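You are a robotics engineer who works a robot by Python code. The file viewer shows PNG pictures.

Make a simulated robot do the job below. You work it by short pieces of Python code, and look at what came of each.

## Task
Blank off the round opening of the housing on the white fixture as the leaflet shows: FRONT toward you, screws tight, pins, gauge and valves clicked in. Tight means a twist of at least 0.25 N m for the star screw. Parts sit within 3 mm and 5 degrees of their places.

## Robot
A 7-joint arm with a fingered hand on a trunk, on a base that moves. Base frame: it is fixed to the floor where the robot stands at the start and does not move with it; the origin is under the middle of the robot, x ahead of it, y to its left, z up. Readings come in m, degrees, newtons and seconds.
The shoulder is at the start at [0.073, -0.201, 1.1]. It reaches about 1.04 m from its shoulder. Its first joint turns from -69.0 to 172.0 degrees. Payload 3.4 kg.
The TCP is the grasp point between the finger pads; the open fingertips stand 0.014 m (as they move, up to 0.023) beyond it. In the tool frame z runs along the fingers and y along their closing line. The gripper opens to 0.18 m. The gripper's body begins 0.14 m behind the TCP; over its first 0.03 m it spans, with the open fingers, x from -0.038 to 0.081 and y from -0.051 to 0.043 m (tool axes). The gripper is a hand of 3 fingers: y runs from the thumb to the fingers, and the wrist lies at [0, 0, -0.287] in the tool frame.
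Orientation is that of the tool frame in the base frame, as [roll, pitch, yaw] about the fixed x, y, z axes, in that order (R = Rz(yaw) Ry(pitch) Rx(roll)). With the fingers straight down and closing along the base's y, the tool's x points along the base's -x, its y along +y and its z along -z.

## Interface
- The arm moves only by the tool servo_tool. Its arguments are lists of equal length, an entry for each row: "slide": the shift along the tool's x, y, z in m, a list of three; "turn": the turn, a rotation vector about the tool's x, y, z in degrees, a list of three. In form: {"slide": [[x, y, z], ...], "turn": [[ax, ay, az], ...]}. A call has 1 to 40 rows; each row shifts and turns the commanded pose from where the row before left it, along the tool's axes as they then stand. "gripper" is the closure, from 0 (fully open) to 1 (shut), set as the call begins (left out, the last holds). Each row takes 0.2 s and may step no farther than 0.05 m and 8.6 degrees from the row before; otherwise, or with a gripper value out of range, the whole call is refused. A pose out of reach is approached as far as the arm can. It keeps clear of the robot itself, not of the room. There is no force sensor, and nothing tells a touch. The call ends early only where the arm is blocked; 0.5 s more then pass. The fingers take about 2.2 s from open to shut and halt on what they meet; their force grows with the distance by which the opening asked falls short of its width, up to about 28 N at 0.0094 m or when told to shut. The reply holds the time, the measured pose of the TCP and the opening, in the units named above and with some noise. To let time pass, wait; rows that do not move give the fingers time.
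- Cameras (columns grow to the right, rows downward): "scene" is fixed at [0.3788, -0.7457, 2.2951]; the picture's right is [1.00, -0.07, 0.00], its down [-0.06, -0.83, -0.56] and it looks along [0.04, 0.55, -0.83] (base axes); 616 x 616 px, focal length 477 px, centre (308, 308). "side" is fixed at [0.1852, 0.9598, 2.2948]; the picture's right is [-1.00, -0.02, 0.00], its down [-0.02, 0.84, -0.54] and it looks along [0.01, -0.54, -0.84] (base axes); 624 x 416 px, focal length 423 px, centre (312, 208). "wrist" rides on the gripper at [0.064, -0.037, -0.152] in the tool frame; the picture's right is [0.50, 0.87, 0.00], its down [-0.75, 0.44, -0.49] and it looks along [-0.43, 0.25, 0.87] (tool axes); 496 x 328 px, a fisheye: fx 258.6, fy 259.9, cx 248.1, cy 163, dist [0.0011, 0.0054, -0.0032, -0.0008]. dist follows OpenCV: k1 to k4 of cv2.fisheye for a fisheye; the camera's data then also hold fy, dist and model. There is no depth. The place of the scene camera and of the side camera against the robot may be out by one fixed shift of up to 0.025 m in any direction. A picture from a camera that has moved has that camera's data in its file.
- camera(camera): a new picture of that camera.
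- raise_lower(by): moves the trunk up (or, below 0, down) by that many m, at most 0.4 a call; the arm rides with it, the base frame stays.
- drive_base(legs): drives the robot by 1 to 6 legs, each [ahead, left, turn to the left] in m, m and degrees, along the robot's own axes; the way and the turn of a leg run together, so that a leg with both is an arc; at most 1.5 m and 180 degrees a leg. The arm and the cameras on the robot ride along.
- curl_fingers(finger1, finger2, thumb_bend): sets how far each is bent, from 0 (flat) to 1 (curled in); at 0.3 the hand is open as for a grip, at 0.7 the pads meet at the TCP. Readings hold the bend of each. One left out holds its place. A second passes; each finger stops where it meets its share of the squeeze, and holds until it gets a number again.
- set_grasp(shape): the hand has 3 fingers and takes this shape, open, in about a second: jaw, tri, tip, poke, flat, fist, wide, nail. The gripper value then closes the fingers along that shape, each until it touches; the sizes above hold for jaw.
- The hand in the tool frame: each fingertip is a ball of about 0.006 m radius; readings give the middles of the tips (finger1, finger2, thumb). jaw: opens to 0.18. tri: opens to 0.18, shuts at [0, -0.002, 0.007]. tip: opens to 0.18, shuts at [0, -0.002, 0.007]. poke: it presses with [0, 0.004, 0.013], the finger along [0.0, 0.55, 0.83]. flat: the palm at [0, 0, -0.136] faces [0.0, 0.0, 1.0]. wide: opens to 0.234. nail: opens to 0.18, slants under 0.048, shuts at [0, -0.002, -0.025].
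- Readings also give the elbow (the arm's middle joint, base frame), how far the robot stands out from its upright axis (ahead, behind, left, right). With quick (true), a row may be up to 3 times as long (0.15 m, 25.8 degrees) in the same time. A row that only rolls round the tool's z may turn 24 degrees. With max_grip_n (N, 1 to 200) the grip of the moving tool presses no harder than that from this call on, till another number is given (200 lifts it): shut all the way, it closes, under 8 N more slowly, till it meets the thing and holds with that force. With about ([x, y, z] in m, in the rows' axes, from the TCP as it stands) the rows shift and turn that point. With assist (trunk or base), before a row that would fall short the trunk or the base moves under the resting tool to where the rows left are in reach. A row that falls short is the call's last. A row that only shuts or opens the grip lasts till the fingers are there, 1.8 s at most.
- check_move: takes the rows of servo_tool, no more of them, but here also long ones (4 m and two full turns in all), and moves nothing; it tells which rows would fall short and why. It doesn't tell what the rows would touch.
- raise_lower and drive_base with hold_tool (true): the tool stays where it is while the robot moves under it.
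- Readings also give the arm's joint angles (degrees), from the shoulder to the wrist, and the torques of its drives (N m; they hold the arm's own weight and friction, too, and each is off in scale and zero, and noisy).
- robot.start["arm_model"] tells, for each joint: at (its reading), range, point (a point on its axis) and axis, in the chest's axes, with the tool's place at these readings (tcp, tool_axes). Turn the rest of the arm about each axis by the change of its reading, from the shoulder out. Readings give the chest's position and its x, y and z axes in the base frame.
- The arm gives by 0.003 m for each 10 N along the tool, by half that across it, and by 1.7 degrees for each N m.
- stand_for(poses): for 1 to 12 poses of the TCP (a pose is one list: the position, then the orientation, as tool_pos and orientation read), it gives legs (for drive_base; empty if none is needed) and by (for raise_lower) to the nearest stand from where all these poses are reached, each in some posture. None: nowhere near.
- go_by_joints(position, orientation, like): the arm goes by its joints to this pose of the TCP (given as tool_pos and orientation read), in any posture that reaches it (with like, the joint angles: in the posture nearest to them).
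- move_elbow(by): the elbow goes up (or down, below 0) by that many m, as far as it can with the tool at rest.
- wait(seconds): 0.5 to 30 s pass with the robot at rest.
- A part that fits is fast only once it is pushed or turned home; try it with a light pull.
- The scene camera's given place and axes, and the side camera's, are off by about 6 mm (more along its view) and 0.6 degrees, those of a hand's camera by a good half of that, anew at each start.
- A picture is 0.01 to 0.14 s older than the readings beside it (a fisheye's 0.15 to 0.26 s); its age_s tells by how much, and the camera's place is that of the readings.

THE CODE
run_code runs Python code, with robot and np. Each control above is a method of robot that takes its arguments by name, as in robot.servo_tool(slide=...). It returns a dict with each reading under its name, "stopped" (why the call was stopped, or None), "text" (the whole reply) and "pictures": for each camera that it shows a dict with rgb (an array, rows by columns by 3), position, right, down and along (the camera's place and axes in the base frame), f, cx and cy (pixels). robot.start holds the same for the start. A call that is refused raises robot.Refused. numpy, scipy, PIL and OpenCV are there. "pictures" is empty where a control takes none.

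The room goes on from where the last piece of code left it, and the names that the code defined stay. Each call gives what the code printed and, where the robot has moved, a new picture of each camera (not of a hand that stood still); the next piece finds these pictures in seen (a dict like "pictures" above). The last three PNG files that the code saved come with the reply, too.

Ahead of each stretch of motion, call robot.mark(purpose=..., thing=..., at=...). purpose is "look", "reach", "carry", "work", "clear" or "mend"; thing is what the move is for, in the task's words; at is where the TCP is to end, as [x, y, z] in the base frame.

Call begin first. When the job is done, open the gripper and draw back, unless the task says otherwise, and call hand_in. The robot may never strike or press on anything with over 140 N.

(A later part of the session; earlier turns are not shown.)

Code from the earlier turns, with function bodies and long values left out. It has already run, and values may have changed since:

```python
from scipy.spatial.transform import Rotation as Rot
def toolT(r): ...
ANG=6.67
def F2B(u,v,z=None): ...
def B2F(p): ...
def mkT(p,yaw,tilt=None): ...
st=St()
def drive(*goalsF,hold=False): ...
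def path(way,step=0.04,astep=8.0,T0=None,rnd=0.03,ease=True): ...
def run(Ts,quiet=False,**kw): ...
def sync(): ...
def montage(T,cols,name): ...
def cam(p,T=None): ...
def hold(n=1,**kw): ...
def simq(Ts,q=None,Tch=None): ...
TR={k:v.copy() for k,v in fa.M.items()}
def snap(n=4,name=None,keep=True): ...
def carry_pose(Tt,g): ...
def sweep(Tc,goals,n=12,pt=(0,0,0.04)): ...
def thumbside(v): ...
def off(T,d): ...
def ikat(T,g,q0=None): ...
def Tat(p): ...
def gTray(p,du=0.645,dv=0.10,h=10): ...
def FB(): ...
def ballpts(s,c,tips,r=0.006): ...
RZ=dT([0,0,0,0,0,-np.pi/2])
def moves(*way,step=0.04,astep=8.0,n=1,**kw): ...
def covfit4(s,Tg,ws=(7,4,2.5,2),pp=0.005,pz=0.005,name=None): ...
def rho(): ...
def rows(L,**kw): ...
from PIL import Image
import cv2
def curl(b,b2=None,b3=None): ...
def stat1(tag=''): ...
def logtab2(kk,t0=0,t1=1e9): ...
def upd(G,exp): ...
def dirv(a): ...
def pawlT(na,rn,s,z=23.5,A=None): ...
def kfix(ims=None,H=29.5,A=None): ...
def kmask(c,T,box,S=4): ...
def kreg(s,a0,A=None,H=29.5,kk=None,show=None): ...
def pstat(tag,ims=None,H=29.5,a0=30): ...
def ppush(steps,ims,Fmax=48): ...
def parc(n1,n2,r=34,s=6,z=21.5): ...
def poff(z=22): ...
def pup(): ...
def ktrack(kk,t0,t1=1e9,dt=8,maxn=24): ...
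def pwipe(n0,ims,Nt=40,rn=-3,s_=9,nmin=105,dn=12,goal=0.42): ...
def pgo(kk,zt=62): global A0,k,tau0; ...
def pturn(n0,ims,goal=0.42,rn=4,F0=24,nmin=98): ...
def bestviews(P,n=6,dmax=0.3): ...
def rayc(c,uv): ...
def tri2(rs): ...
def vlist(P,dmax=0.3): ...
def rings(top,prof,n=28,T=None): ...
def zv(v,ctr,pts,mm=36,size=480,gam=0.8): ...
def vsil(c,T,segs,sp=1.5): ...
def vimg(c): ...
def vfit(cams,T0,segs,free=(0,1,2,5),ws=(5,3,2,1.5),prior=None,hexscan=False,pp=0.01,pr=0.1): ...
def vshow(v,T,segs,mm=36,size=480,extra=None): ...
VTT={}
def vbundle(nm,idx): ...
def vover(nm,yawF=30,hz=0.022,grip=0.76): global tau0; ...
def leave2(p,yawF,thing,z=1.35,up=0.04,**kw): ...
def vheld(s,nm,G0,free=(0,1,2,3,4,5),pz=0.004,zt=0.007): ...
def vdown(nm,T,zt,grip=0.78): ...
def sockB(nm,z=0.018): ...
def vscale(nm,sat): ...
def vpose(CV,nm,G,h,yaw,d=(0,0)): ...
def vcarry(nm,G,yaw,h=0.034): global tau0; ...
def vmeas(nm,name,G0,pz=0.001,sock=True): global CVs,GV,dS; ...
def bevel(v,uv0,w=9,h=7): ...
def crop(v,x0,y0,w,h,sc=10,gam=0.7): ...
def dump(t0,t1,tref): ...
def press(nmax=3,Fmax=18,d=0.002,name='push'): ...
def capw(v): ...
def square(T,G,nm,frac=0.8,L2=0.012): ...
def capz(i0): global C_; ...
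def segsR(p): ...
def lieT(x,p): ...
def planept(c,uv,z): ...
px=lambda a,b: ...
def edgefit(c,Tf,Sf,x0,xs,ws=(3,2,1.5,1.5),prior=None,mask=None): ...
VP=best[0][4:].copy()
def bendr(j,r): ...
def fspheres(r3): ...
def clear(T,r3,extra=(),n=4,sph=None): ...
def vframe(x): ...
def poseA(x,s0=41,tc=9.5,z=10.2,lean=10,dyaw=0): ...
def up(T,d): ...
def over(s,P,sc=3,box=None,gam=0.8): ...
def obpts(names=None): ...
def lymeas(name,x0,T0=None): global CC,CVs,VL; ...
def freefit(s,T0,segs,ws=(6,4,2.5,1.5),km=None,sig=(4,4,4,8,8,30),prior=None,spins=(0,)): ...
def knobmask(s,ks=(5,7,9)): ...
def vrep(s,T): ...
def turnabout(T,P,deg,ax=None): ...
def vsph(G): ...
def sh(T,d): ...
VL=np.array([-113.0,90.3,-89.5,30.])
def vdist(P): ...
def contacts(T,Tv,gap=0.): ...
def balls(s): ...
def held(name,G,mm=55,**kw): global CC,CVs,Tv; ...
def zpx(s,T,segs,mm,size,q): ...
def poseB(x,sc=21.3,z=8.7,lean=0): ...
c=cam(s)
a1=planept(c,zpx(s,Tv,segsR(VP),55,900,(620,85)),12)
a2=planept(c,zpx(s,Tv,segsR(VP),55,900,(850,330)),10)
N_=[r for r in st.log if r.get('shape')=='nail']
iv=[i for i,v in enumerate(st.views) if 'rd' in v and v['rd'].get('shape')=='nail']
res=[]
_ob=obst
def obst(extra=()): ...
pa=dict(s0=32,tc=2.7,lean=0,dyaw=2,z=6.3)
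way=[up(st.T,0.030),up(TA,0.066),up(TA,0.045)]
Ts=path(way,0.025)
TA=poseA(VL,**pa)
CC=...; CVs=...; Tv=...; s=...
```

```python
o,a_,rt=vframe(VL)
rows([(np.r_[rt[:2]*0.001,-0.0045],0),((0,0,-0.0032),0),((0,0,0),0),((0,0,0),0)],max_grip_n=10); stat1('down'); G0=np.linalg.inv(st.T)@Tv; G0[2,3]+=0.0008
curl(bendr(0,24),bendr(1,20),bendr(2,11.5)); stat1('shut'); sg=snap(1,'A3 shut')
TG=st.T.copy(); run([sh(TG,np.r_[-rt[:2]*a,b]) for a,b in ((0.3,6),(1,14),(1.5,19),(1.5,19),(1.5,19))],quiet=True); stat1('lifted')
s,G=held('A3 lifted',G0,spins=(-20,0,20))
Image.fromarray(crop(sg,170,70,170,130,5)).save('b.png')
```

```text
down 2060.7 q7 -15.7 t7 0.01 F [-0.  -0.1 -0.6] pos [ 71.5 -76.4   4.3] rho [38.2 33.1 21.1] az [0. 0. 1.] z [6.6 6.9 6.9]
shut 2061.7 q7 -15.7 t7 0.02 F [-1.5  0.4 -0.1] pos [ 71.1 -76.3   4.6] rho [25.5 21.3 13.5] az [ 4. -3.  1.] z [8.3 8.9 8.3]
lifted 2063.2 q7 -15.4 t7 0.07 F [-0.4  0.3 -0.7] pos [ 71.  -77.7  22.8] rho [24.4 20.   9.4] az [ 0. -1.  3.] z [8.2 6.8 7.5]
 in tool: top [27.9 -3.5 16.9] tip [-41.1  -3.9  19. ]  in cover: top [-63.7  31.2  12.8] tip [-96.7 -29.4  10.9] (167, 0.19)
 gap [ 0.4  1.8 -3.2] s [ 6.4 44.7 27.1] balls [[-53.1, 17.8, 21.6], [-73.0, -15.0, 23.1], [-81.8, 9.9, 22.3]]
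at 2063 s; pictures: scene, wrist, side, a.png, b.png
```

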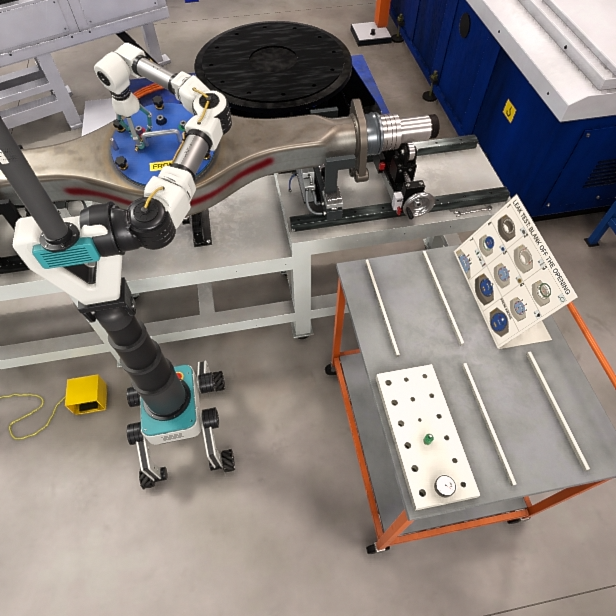

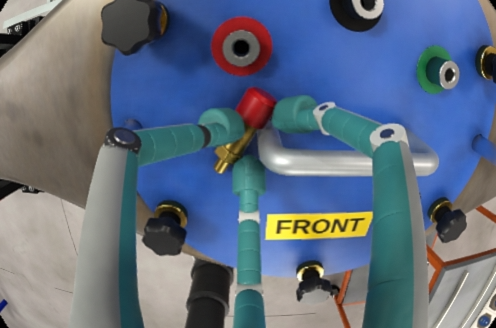

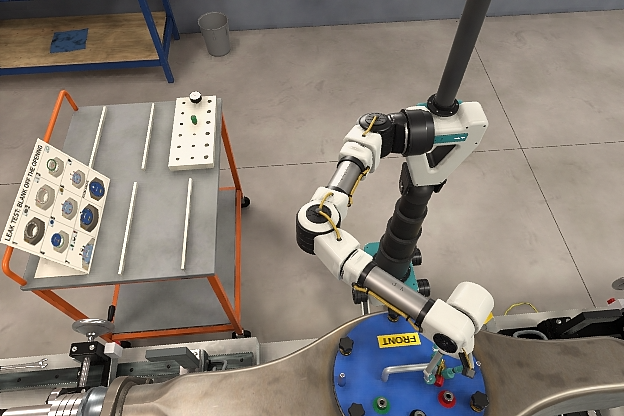

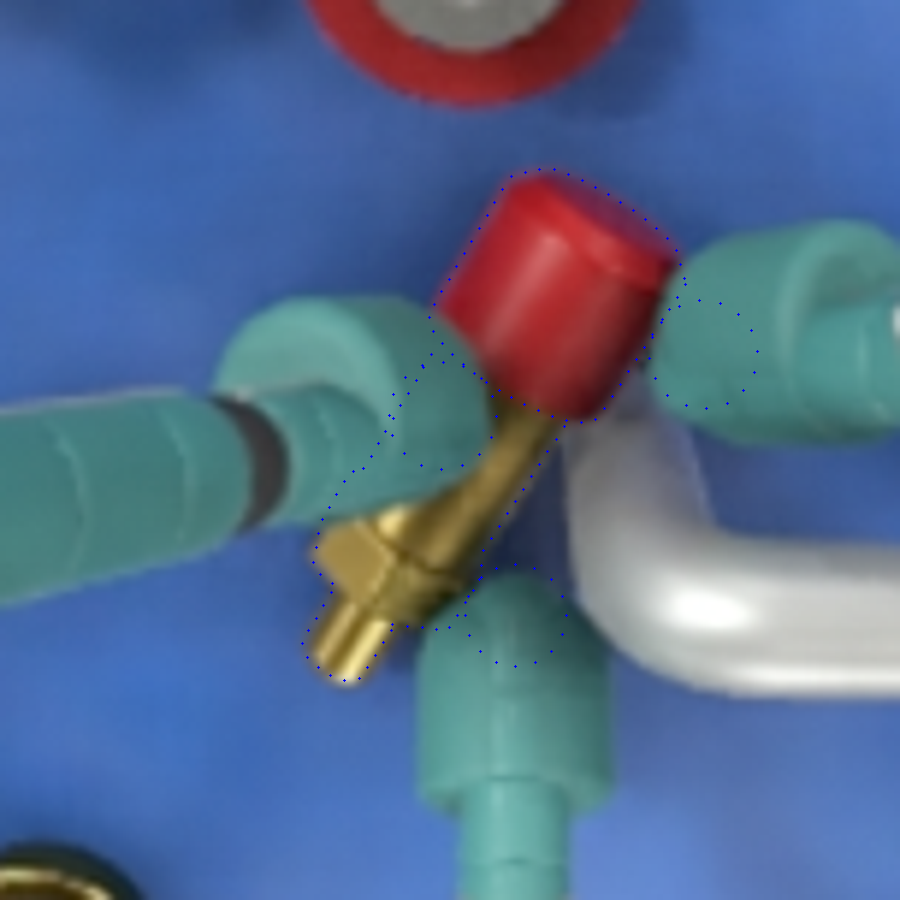

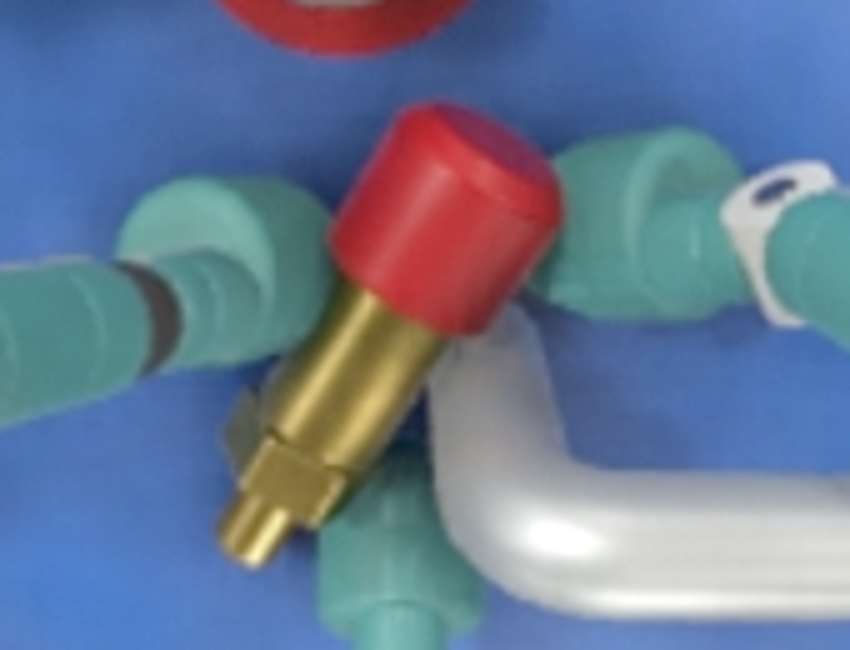

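```python
def gaps(v,T0,tag):
    T=freefit(v,T0,segsR(VP),spins=(-20,0,20),sig=(3,3,2,3,3,30),km=knobmask(v)); Gs=np.linalg.inv(v['T'])@T; Gi=np.linalg.inv(Gs); P=(np.array(v['rd']['fingertips'])@Gi[:3,:3].T+Gi[:3,3])*1000
    Tc=np.linalg.inv(CC)@T; print(tag,'top',(Tc[:3,3]*1000).round(1),'tip',((Tc@[0,0,-.069,1])[:3]*1000).round(1),'in tool',(Gs[:3,3]*1000).round(1),((Gs@[0,0,-.069,1])[:3]*1000).round(1),'gap',(vdist(P)-6).round(1),'s',(-P[:,2]).round(1),'r',np.hypot(P[:,0],P[:,1]).round(1),freefit.info); return T
vl=[v for v in st.views if v['name']=='A3 low'][-1]
T1=gaps(vl,CC@lieT(VL,VP),'low'); T2=gaps(sg,CC@lieT(VL,VP),'shut')
montage([vshow(vl,T1,segsR(VP),55,900,ballpts(vl,cam(vl),vl['rd']['fingertips'])),vshow(sg,T2,segsR(VP),55,900,ballpts(sg,cam(sg),sg['rd']['fingertips']))],2,'a.png')
for r in st.log[-4:]: print(r['time_s'],r['bend'],r['grip_width'],r['joint torques'])
# weight of the valve from the tray lift
for r in st.log:
    if 1950<r['time_s']<1976: print(r['time_s'],r['tool_pos'],r['grip_width'],r['joint torques'][:6],np.round(np.hypot(*np.array(r['fingertips'])[:,:2].T)*1000,1))
```

```text
low top [-58.2  32.5  12.3] tip [-92.8 -27.    7.4] in tool [31.7  0.2  6.2] [-37.1  -2.1  11.1] gap [1.5 4.  5.4] s [-2.  59.8 31.9] r [18.9 18.6 20.3] (247, 0.16)
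shut top [-61.   32.4  11.9] tip [-93.4 -28.4   8.2] in tool [30.2 -3.1 -1.2] [-38.6  -2.9   2.7] gap [ 1.7  0.1 -1.8] s [ 9.6 48.6 30.4] r [19.4 16.4 13.1] (215, 0.17)
2059.9 [0.56, 0.58, 0.63] 0.0374 [27.38, -1.43, 10.03, -0.75, 0.42, -0.33, 0.07]
2060.7 [0.56, 0.58, 0.63] 0.0374 [28.0, -1.81, 10.74, -0.48, 0.53, -0.31, 0.01]
2061.7 [0.62, 0.63, 0.67] 0.0199 [27.68, -1.79, 9.92, -1.18, 0.33, 0.12, 0.02]
2063.2 [0.62, 0.64, 0.68] 0.016 [28.11, -2.22, 10.48, -0.67, 0.55, -0.14, 0.07]
1950.8 [-0.07, 0.7306, 1.3507] 0.0 [27.99, -4.38, 8.99, -0.81, 0.63, -0.19] [16.7 16.3  0.1]
1959.1 [0.7235, -0.2902, 1.0114] 0.0432 [28.4, 0.63, 10.08, -0.31, 0.57, -0.18] [26.8 27.5 28.3]
1960.4 [0.7222, -0.2936, 0.9679] 0.0396 [28.11, -0.04, 10.21, -0.11, 0.54, -0.15] [25.7 26.5 27.1]
1962.0 [0.723, -0.2937, 0.9684] 0.0156 [29.23, 0.44, 10.41, 0.05, 0.64, -0.1] [14.4 12.6 12.3]
1963.9 [0.7216, -0.2946, 1.0179] 0.0158 [29.78, 0.29, 10.49, -0.28, 0.7, -0.03] [14.4 11.7 12.3]
1966.4 [0.7514, -0.2222, 1.3089] 0.0158 [29.9, -4.01, 9.7, -1.35, 0.42, -0.37] [14.4 11.7 12.3]
1972.2 [-0.1407, 0.7514, 1.266] 0.0156 [29.49, -2.47, 10.1, -1.49, 0.46, -0.32] [15.3 13.5 12.3]
1973.7 [-0.1426, 0.7558, 1.2509] 0.0155 [29.38, -2.37, 9.96, -0.85, 0.53, -0.38] [13.4 10.8 12.3]
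1975.2 [-0.1459, 0.7571, 1.2454] 0.0127 [25.39, -2.59, 8.65, -1.44, 0.45, -0.34] [11.5  8.3  9.5]
at 2063 s; pictures: a.png
```

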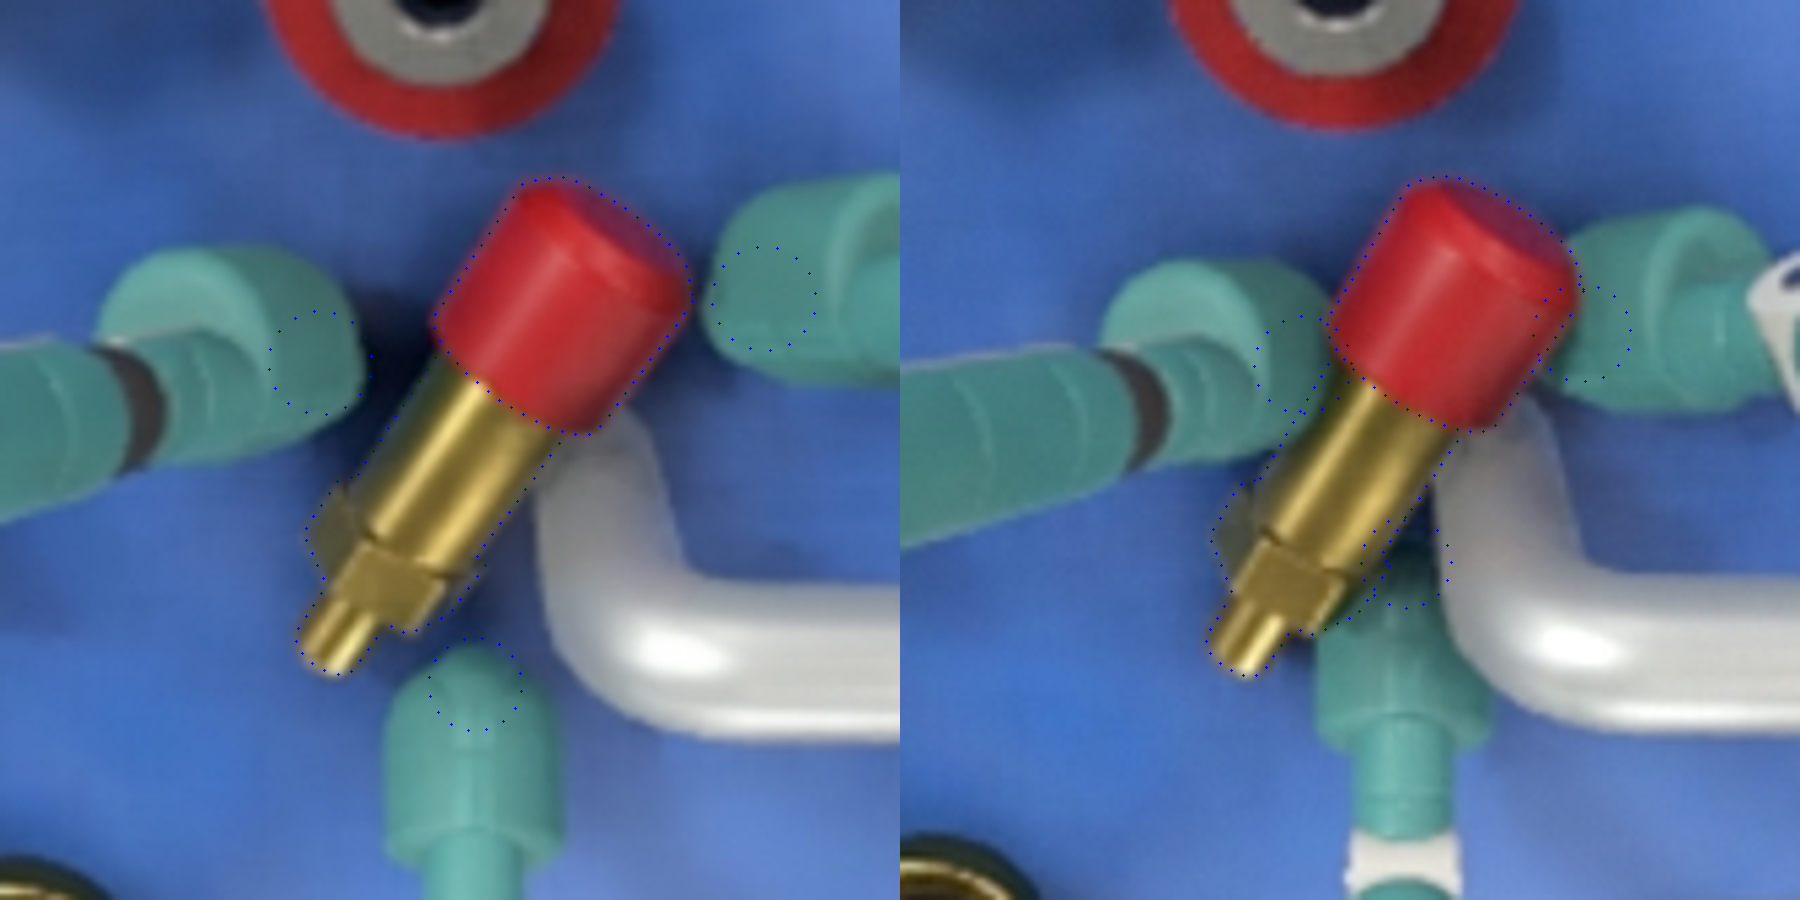

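```python
run([up(st.T,0.005)],quiet=True,max_grip_n=200); curl(bendr(0,38),bendr(1,32),bendr(2,23))
s,G=lymeas('A4 hover',[-63,31,-118.6,30]); Tv=CC@lieT(VL,VP)
pa=dict(s0=32,tc=3.2,lean=0,dyaw=2,z=4.8); TA=poseA(VL,**pa); print(contacts(TA,Tv).round(1).tolist(),contacts(TA,Tv,-2.3).round(1).tolist(),clear(TA,(22,18,8),n=3))
run([up(TA,d) for d in (0.017,0.009,0.003,0,0,0)],quiet=True); stat1('down')
curl(bendr(0,22.5),bendr(1,18.5),bendr(2,6)); stat1('shut'); hold(1,quiet=True); stat1()
sg=snap(2,'A4 shut'); T2=gaps(sg,Tv,'shut')
Image.fromarray(vshow(sg,T2,segsR(VP),55,900,ballpts(sg,cam(sg),sg['rd']['fingertips']))).save('a.png')
```

```text
cover [3.3 0.9 0.5] turn -0.59 n [95, 10, 11] med 0.06
lies [ -63.7   30.8 -118.6   30. ] (222, 0.38)
 top in tool [28.6 -3.5 21.8] tip [-40.2  -3.9  26.6]
[[27.0, 8.7], [23.2, 52.2], [16.8, 33.1]] [[21.8, 13.3], [18.5, 48.1], [14.2, 33.0]] [(-1.2, 'cover', 30), (0.6, 'hfoot', 0), (7.4, 'hbar', 5)]
down 2066.1 q7 -16.7 t7 0.06 F [ 0.  -0.3  0.3] pos [ 67.  -79.6   5.3] rho [37.5 33.5 21.6] az [0. 2. 3.] z [8.1 7.9 7.3]
shut 2067.1 q7 -16.7 t7 -0.04 F [-1.   0.3  1.8] pos [ 66.5 -80.9   5. ] rho [27.2 23.   9.5] az [ 5. -7.  1.] z [8.  7.5 8.4]
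 2067.5 q7 -16.7 t7 0.0 F [-1.5  0.5  0. ] pos [ 66.3 -80.8   4.7] rho [27.2 23.   9.5] az [ 5. -7.  1.] z [8.  7.5 8.4]
shut top [-62.3  30.2  11.8] tip [-91.4 -32.4  10. ] in tool [32.2 -0.7 -0.2] [-36.8   1.5   2.1] gap [-0.  -2.  -2.5] s [10.6 51.1 31.9] r [17.7 14.3 12.4] (202, 0.15)
at 2068 s; pictures: scene, wrist, side, a.png
```

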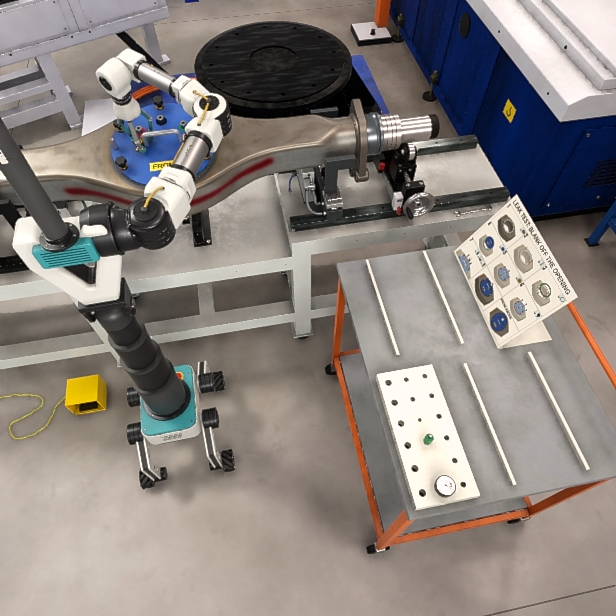

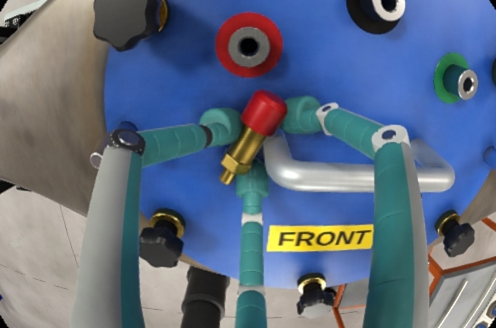

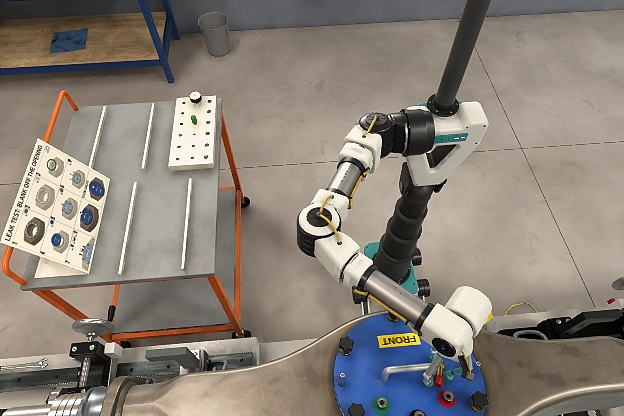

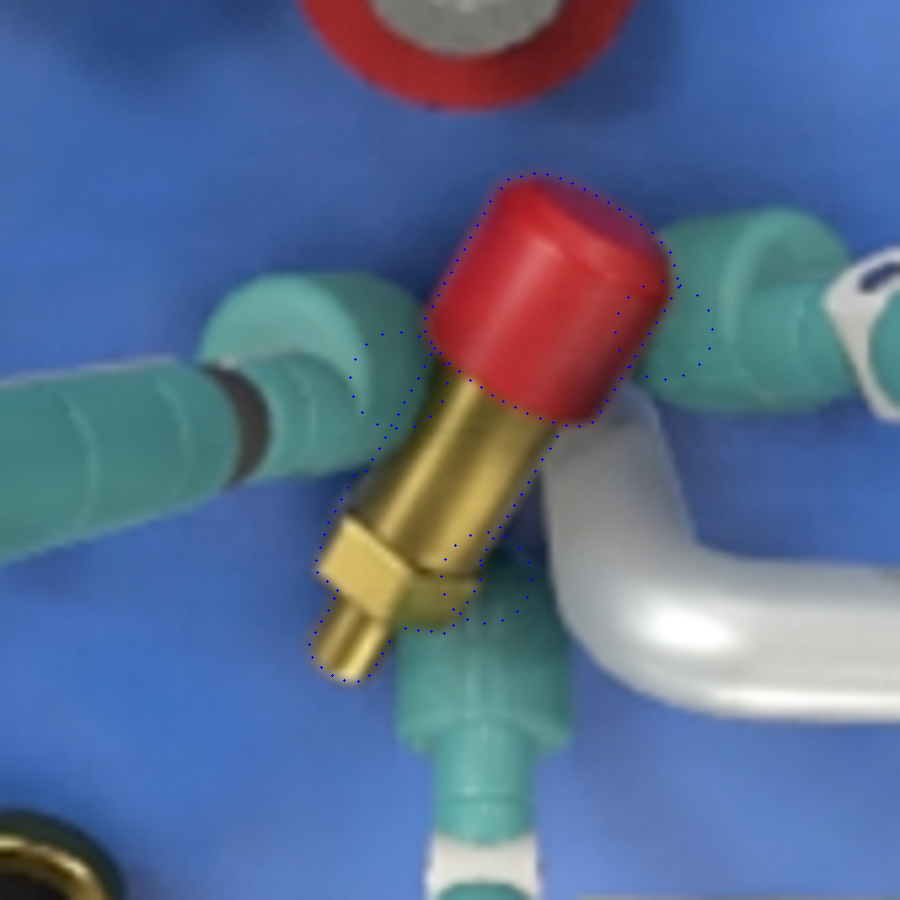

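```python
o,a_,rt=vframe(VL); Gh=np.linalg.inv(sg['T'])@T2; ims=[]
for d in (0.004,0.005):
    rows([(np.r_[-rt[:2]*0.0007,d],0),((0,0,0),0),((0,0,0),0)]); stat1()
    v=snap(1,'A4 up'); T2=gaps(v,v['T']@Gh,'up'); ims.append(vshow(v,T2,segsR(VP),55,900,ballpts(v,cam(v),v['rd']['fingertips']))); G=np.linalg.inv(v['T'])@T2
    if G[2,3]-Gh[2,3]>0.003: break
montage(ims,2,'a.png')
```

```text
2072.4 q7 -16.6 t7 0.04 F [-0.2 -0.4 -1.3] pos [ 66.6 -78.6   7.4] rho [25.3 20.3  9.9] az [ 1. -3.  2.] z [6.9 7.  7.8]
up top [-61.4  30.1  14.7] tip [-92.9 -31.2  12.2] in tool [32.5  0.8  0.9] [-36.4   0.3   3.9] gap [-4.1 -5.  -3.1] s [11.1 49.8 32.5] r [13.6 11.3 11.8] (170, 0.15)
 2073.4 q7 -16.5 t7 -0.03 F [-0.8 -0.  -2.5] pos [ 65.1 -79.4  12.7] rho [24.4 20.3  7.3] az [-0. -3.  2.] z [7.2 7.  7.2]
up top [-62.7  31.   20.9] tip [-93.1 -30.9  18.6] in tool [32.7 -0.1 -0.4] [-36.2   0.7   2.5] gap [-3.7 -4.5 -5.1] s [11.9 50.2 32.7] r [14.  11.8  9.8] (178, 0.16)
at 2073 s; pictures: scene, wrist, side, a.png
```

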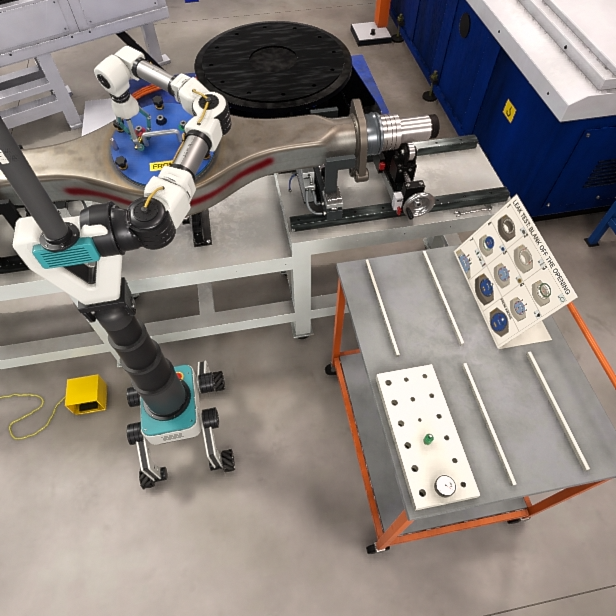

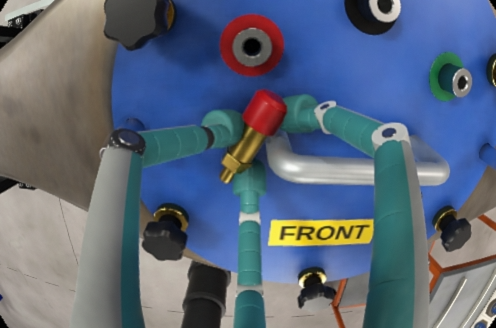

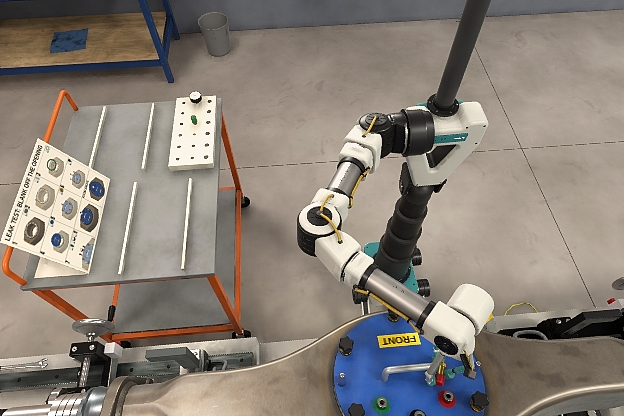

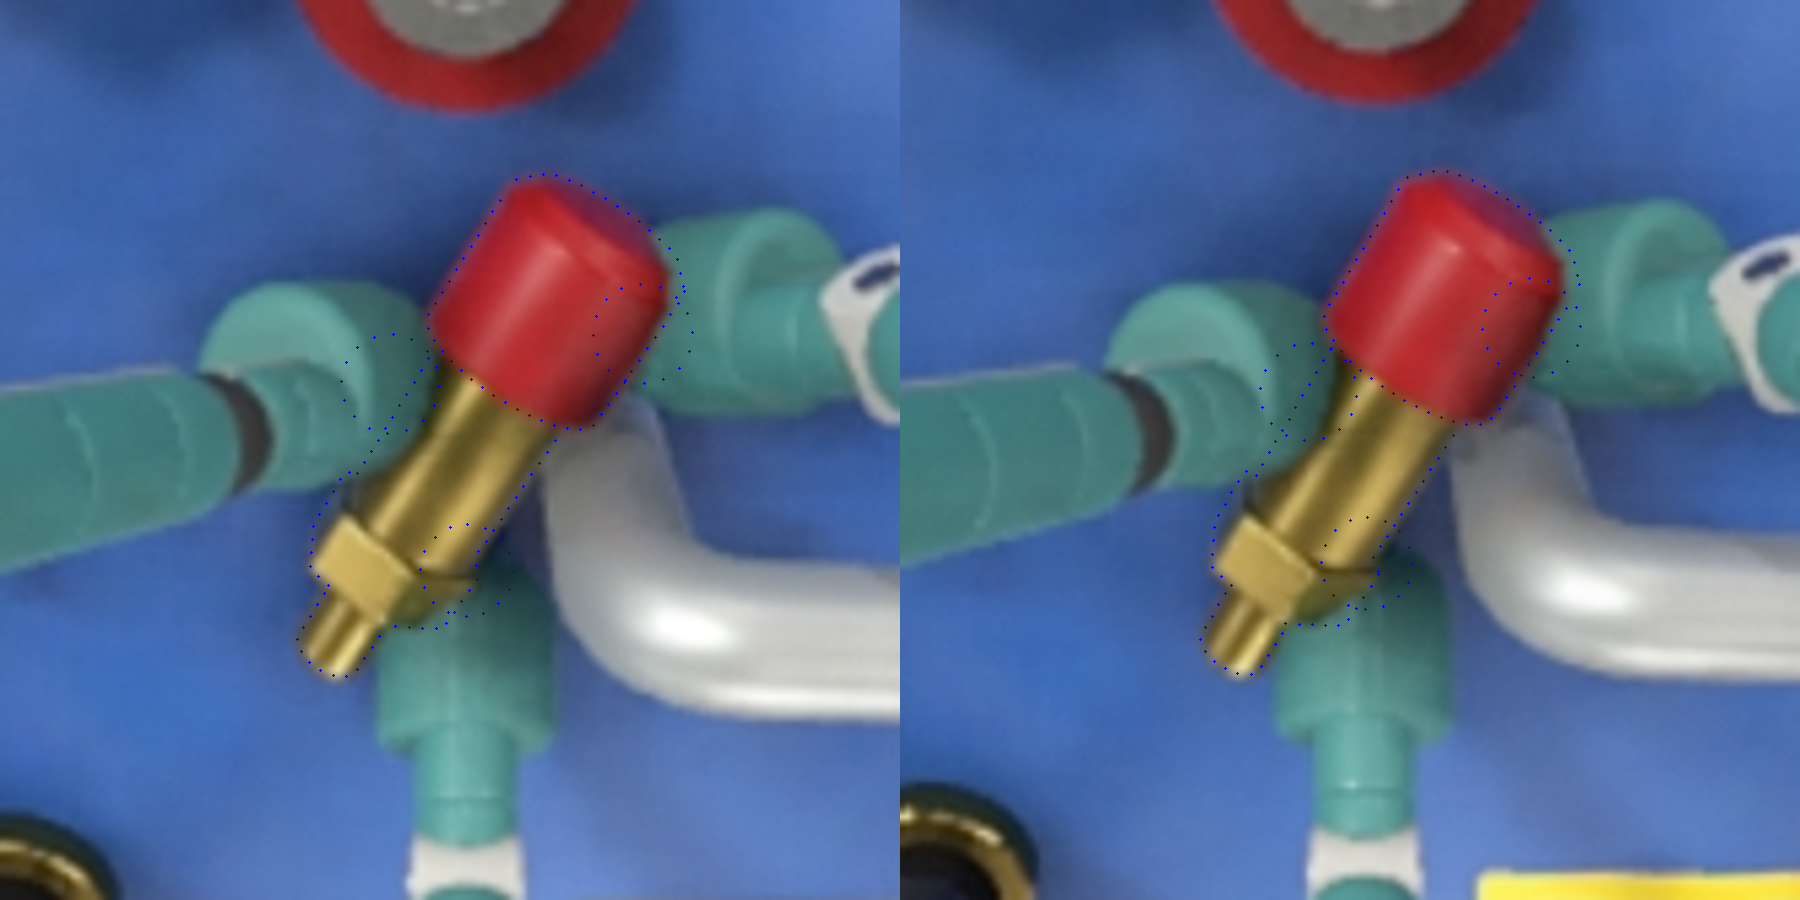

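```python
rows([(np.r_[-rt[:2]*0.004,0.002],0),(np.r_[-rt[:2]*0.004,0.002],0)])
curl(bendr(0,21),bendr(1,17),bendr(2,5)); stat1('firm')
rows([(np.r_[-rt[:2]*0.002,0.006],0),((0,0,0),0),((0,0,0),0)]); stat1()
s,G=held('A4 held',G,sig=(3,3,3,4,4,30))
print({k_:B2F(v).round(3).tolist() for k_,v in TR.items()}); print({n:B2F(VTT[n][:3,3]).round(3).tolist() for n in VTT})
Image.fromarray(np.clip(st.views[603]['rgb'],0,255).astype(np.uint8)).resize((992,656)).save('b.png')
```

```text
firm 2075.7 q7 -16.5 t7 0.06 F [-0.2 -0.3 -1.4] pos [ 58.4 -75.5  18.8] rho [26.9 19.8  7.3] az [-2. -4.  2.] z [6.4 4.7 7.2]
 2076.6 q7 -16.6 t7 0.11 F [-0.6  0.1 -2. ] pos [ 58.5 -73.5  24.8] rho [27.1 19.8  9.2] az [-6.  1. -1.] z [8.4 8.  7.9]
 in tool: top [31.1 -0.8 -5.1] tip [-36.9  -0.7   6.7]  in cover: top [-72.4  36.6  36.8] tip [-103.2  -24.1   25.5] (177, 0.19)
 gap [-0.7 -5.  -3.6] s [ 8.6 49.9 32.9] balls [[-64.8, 25.5, 23.3], [-85.1, -11.3, 24.0], [-94.1, 12.6, 24.0]]
{'w1': [0.606, -0.98, 0.942], 'w2': [0.605, -1.046, 0.942], 'w3': [0.605, -1.112, 0.942], 'w4': [0.605, -1.178, 0.942], 'w5': [0.605, -1.244, 0.942], 'w6': [0.605, -1.309, 0.942], 'cov front hole': [0.809, -1.145, 0.927], 'cov back hole': [1.144, -1.146, 0.927], 'cov L pin': [0.976, -0.978, 0.927], 'cov R pin': [0.976, -1.313, 0.927], 'cov L60': [0.893, -1.0, 0.927], 'cov L120': [1.06, -1.001, 0.927], 'cov R60': [0.892, -1.29, 0.927], 'cov R120': [1.06, -1.291, 0.927], 'g0': [0.61, -0.686, 0.923], 'g1': [0.693, -0.831, 0.923], 'g2': [0.777, -0.854, 0.923], 'g3': [0.861, -0.832, 0.923], 'g4': [0.945, -0.687, 0.923], 'g5': [0.862, -0.542, 0.923], 'g6': [0.778, -0.519, 0.923], 'g7': [0.694, -0.541, 0.923], 'p1': [0.662, -0.98, 0.989], 'p2': [0.662, -1.046, 0.989], 'red': [0.662, -1.112, 0.988], 's1': [0.722, -0.98, 0.96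], 's2': [0.722, -1.046, 0.96], 's3': [0.722, -1.112, 0.96], 's4': [0.722, -1.178, 0.96], 's5': [0.722, -1.243, 0.96], 's6': [0.722, -1.309, 0.96], 's1b': [0.602, -1.241, 0.96]}
{'red': [0.663, -1.111, 0.986], 'green': [0.664, -1.177, 0.971], 'gauge': [0.663, -1.31, 0.969]}
at 2077 s; pictures: scene, wrist, side, a.png, b.png
```

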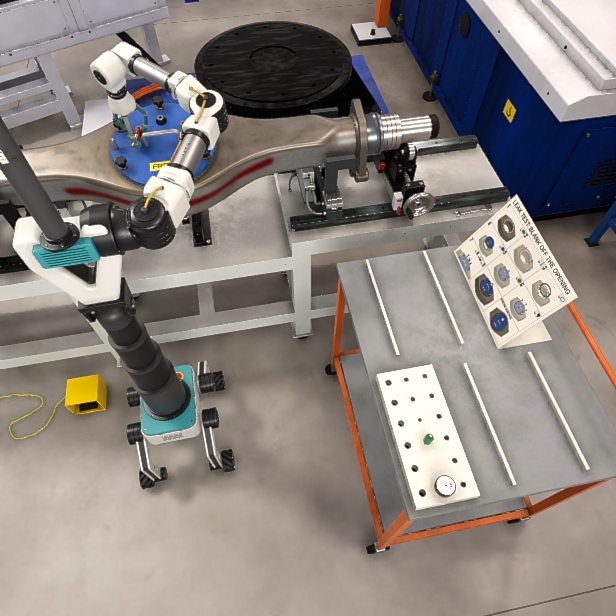

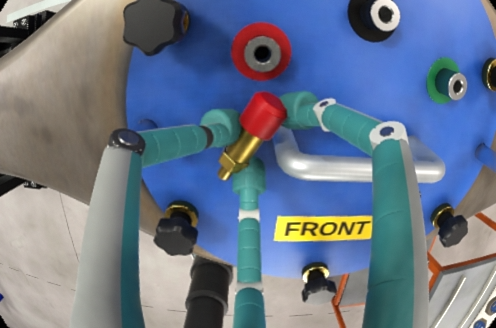

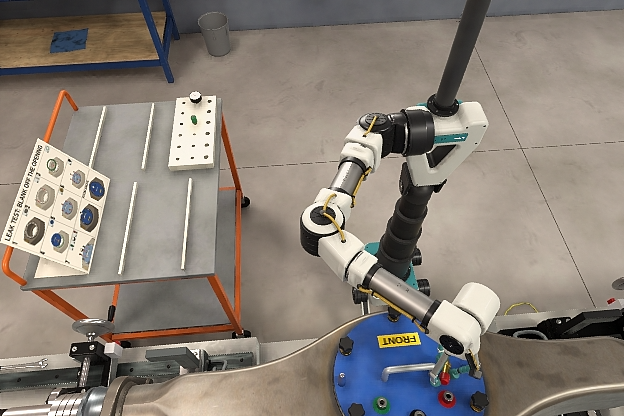

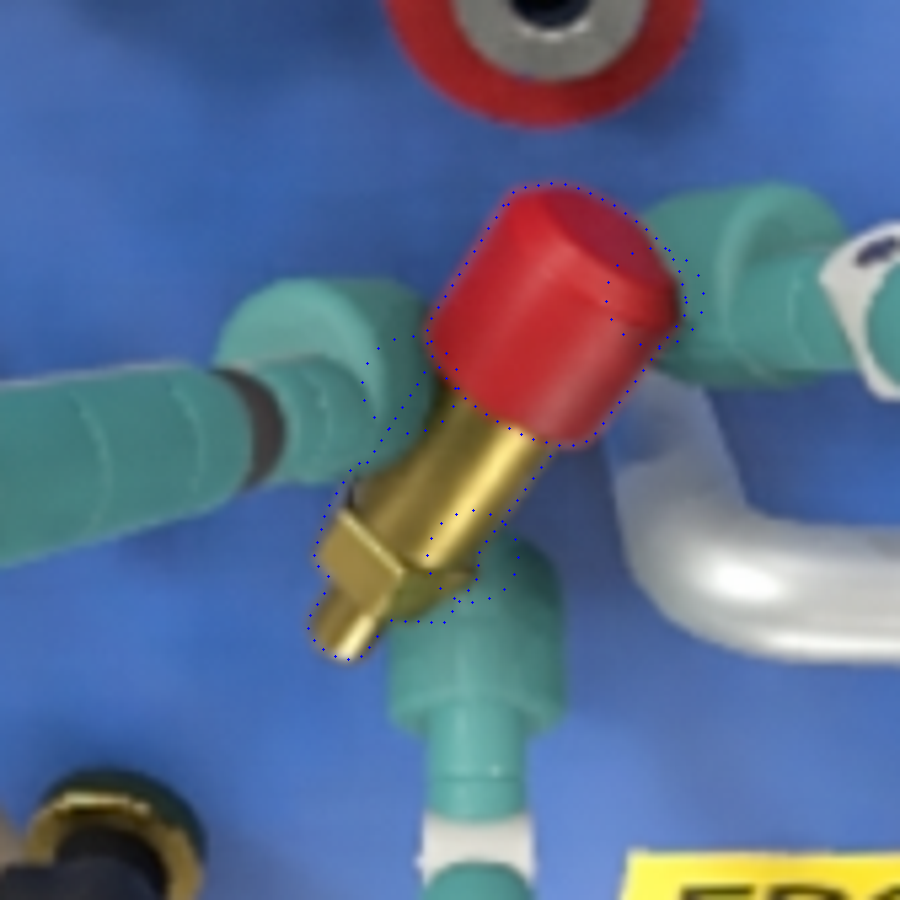

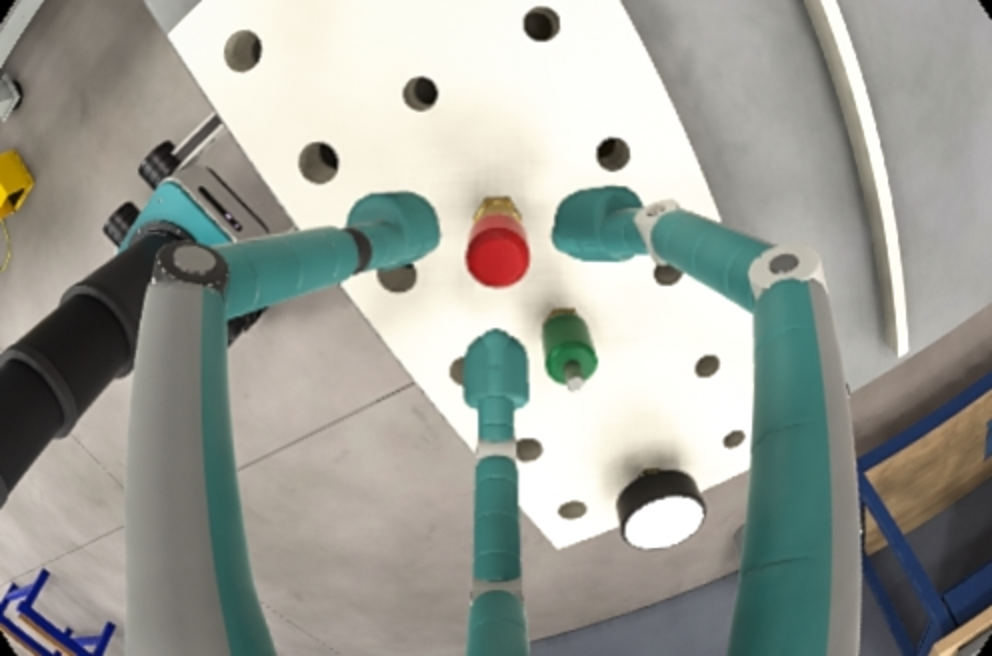

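```python
ZT=0.9325
ax=G[:3,:3]@[0,0,-1]; dyaw=np.degrees(np.arctan2(ax[1],-ax[0])); pin_=np.r_[F2B(0.692,-1.013),ZT]
yl=270+ANG   # tool +x (cap side) toward -v
TL=mkT([0,0,0],yl); mid=(G@[0,0,-0.029,1])[:3]; TL[:3,3]=pin_-TL[:3,:3]@[mid[0],mid[1],0.0075]+[0,0,0.0055]
g=gTray(np.r_[F2B(0.663,-1.06),0.98]); Tc=carry_pose(off(TL,[0,0,1.34-TL[2,3]]),g)
way=[up(st.T,0.03),up(st.T,0.075),Tc]; q=simq(path(way,0.03,6)); print(q[[0,-1]].round(0),q[:,7].max().round(2),Tc[:3,3].round(3)); sw=sweep(Tc,[g],8); print(sw[:,3].max().round(3),sw[:,4].max().round(3),dyaw)
qq=ikat(TL,g,q[-1,:7])
def poseL(Tl,lean=50,sp=29,zb=5.0,yb=5.8):
    "f1/f2 pinch the neck low, thumb over the stem side; Tl: lying valve (world)"
    a=-Tl[:3,2].copy(); a[2]=0; a/=np.linalg.norm(a); T=mkT([0,0,0],np.degrees(np.arctan2(a[1],a[0]))-90); T[:3,:3]=Rot.from_rotvec(-np.cross([0,0,1],a)*np.radians(lean)).as_matrix()@T[:3,:3]
    p=(Tl@[0,0,-sp/1000,1])[:3]; p[2]=ZT+zb/1000; T[:3,3]=p-T[:3,:3]@[0,yb/1000,0.007]; return T
TRAY=Tat(np.r_[0,0,ZT]); top=F2B(0.692,-1.042); Tl=TRAY@lieT([top[0]*1000,top[1]*1000,90+ANG,30],VP); TLn=poseL(Tl); print(TLn[:3,2].round(2)); qq2=ikat(TLn,g,ikat(mkT(TLn[:3,3],ANG),g,qq))
Gl=np.linalg.inv(TLn)@Tl; Tup=VTT['red'].copy(); 
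Tu=mkT([0,0,0],ANG); Tu[:3,:3]=Rot.align_vectors([[0,0,1]],[Tu[:3,:3]@Gl[:3,2]])[0].as_matrix()@Tu[:3,:3]; Tu[:3,3]=Tup[:3,3]-Tu[:3,:3]@Gl[:3,3]; print(Tu[:3,2].round(2)); ikat(Tu,g,qq2)
if q[:,7].max()<1 and sw[:,3].max()<-0.28 and sw[:,4].max()<0.52:
    robot.mark(purpose='mend',thing='red valve',at=[round(float(x),3) for x in TL[:3,3]])
    moves(*way,step=0.03,astep=6,n=2); stat1(); s=snap(2,'A4 high'); Tv=freefit(s,s['T']@G,segsR(VP),sig=(3,3,3,4,4,30)); G=vrep(s,Tv); Image.fromarray(vshow(s,Tv,segsR(VP),55,700)).save('a.png')
```

```text
[[103.  34. -92.  80. -90.  88. -16.   0.   0.  -0.   1.]
 [111.  24. -93.  46. -80. 108.  33.   0.   0.  -0.   2.]] 0.0 [-0.105  0.733  1.34 ]
-0.365 0.368 0.018466776727674654
(np.float64(0.017999999999999905), np.float64(-0.9600000000000001), 10) [ 81.  29. -99.  56. -89.  74.  38.] 0.0 elbow [ 0.44 -1.25  1.33] wrist [ 0.69 -1.01  1.23]
[-0.09  0.76 -0.64]
(np.float64(0.017999999999999905), np.float64(-0.9600000000000001), 10) [ 81.  29. -99.  56. -89.  74. -52.] 0.0 elbow [ 0.44 -1.25  1.33] wrist [ 0.69 -1.01  1.23]
(np.float64(0.017999999999999905), np.float64(-0.9600000000000001), 10) [ 53.  42. -68.  51. -54.  65. -96.] 0.0 elbow [ 0.36 -1.34  1.21] wrist [ 0.69 -1.23  1.13]
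[ 0.07 -0.58 -0.81]
(np.float64(0.017999999999999905), np.float64(-0.9600000000000001), 10) [  83.   20. -107.   55. -109.   97.  -42.] 0.0 elbow [ 0.45 -1.19  1.33] wrist [ 0.66 -0.94  1.19]
 2080.3 q7 34.8 t7 0.05 F [-0.7  0.5 -2.3] pos [101.2 -31.3 151.9] rho [27.1 19.8  9.2] az [-6.  1. -1.] z [8.4 8.  7.9]
 in tool: top [30.7 -0.6 -5.3] tip [-37.1  -0.5   7.7]  in cover: top [-13.3  49.5 165. ] tip [-80.4  55.8 150.3] (182, 0.16)
at 2080 s; pictures: scene, wrist, side, a.png
```

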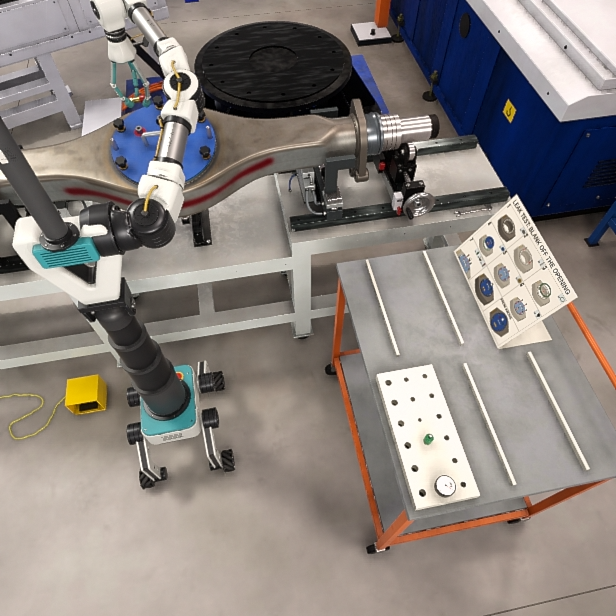

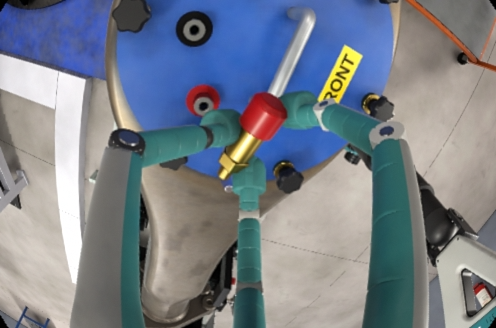

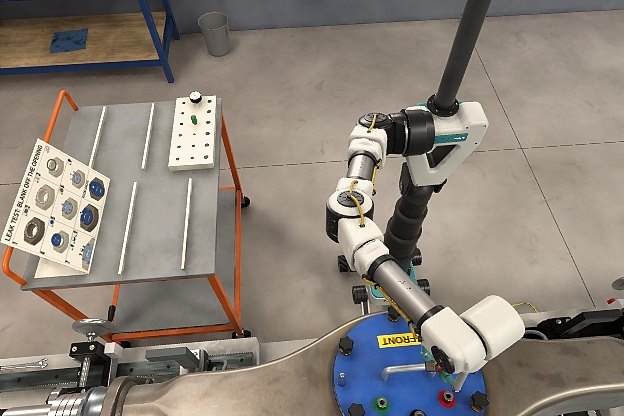

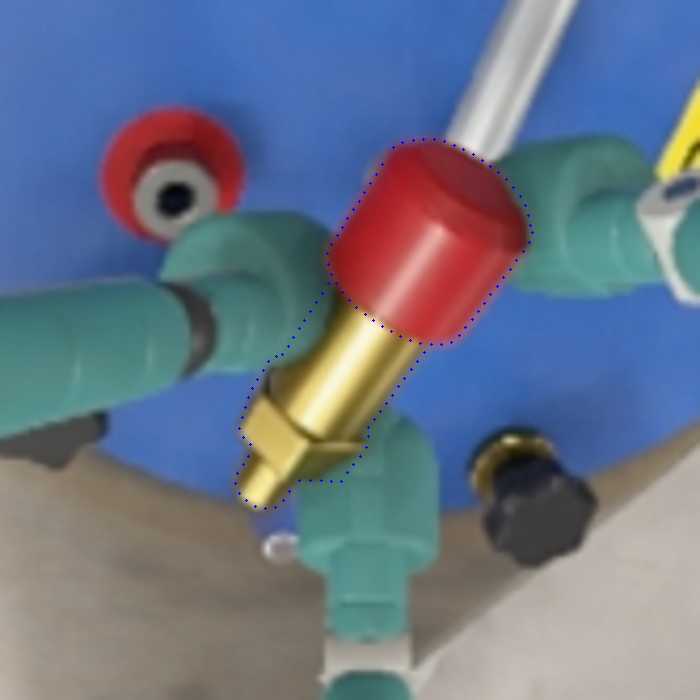

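```python
drive(g); sync()
moves(off(TL,[0,0,0.06]),off(TL,[0,0,0.018]),step=0.035,n=2); tau0=np.array(st.r['joint torques'])
def ballsW(): T=toolT(st.r); return (((np.array(st.r['fingertips'])@T[:3,:3].T+T[:3,3])[:,2]-ZT)*1000).round(1)
s=snap(2,'A4 tray'); Tv=freefit(s,s['T']@G,segsR(VP),sig=(3,3,3,4,4,30)); G=np.linalg.inv(s['T'])@Tv; print((G[:3,3]*1000).round(1),freefit.info,ballsW())
if freefit.info[0]>130:
    run([off(TL,[0,0,z]) for z in (0.011,0.005,0.002,0.0005,0.0005,0.0005)],quiet=True); print(FB().round(1),ballsW(),rho())
    s=snap(2,'A4 laid'); Tv=freefit(s,s['T']@G,segsR(VP),sig=(3,3,3,4,4,30)); G=np.linalg.inv(s['T'])@Tv; print((G[:3,3]*1000).round(1),(Tv[2,3]-ZT)*1000,((Tv@[0,0,-.05,1])[2]-ZT)*1000)
Image.fromarray(vshow(s,Tv,segsR(VP),70,800)).save('a.png')
```

```text
base F [ 0.023  -0.9643] 10.33 None
[29.7 -0.5 -7. ] (193, 0.18) [22.7 22.  22.9]
[0.4 0.1 2.6] [10.   8.8  7.9] [17.4 14.6  5.8]
[26.5  3.1 15. ] -1.5430423223214973 -3.8750871369496176
at 2089 s; pictures: scene, wrist, side, a.png
```

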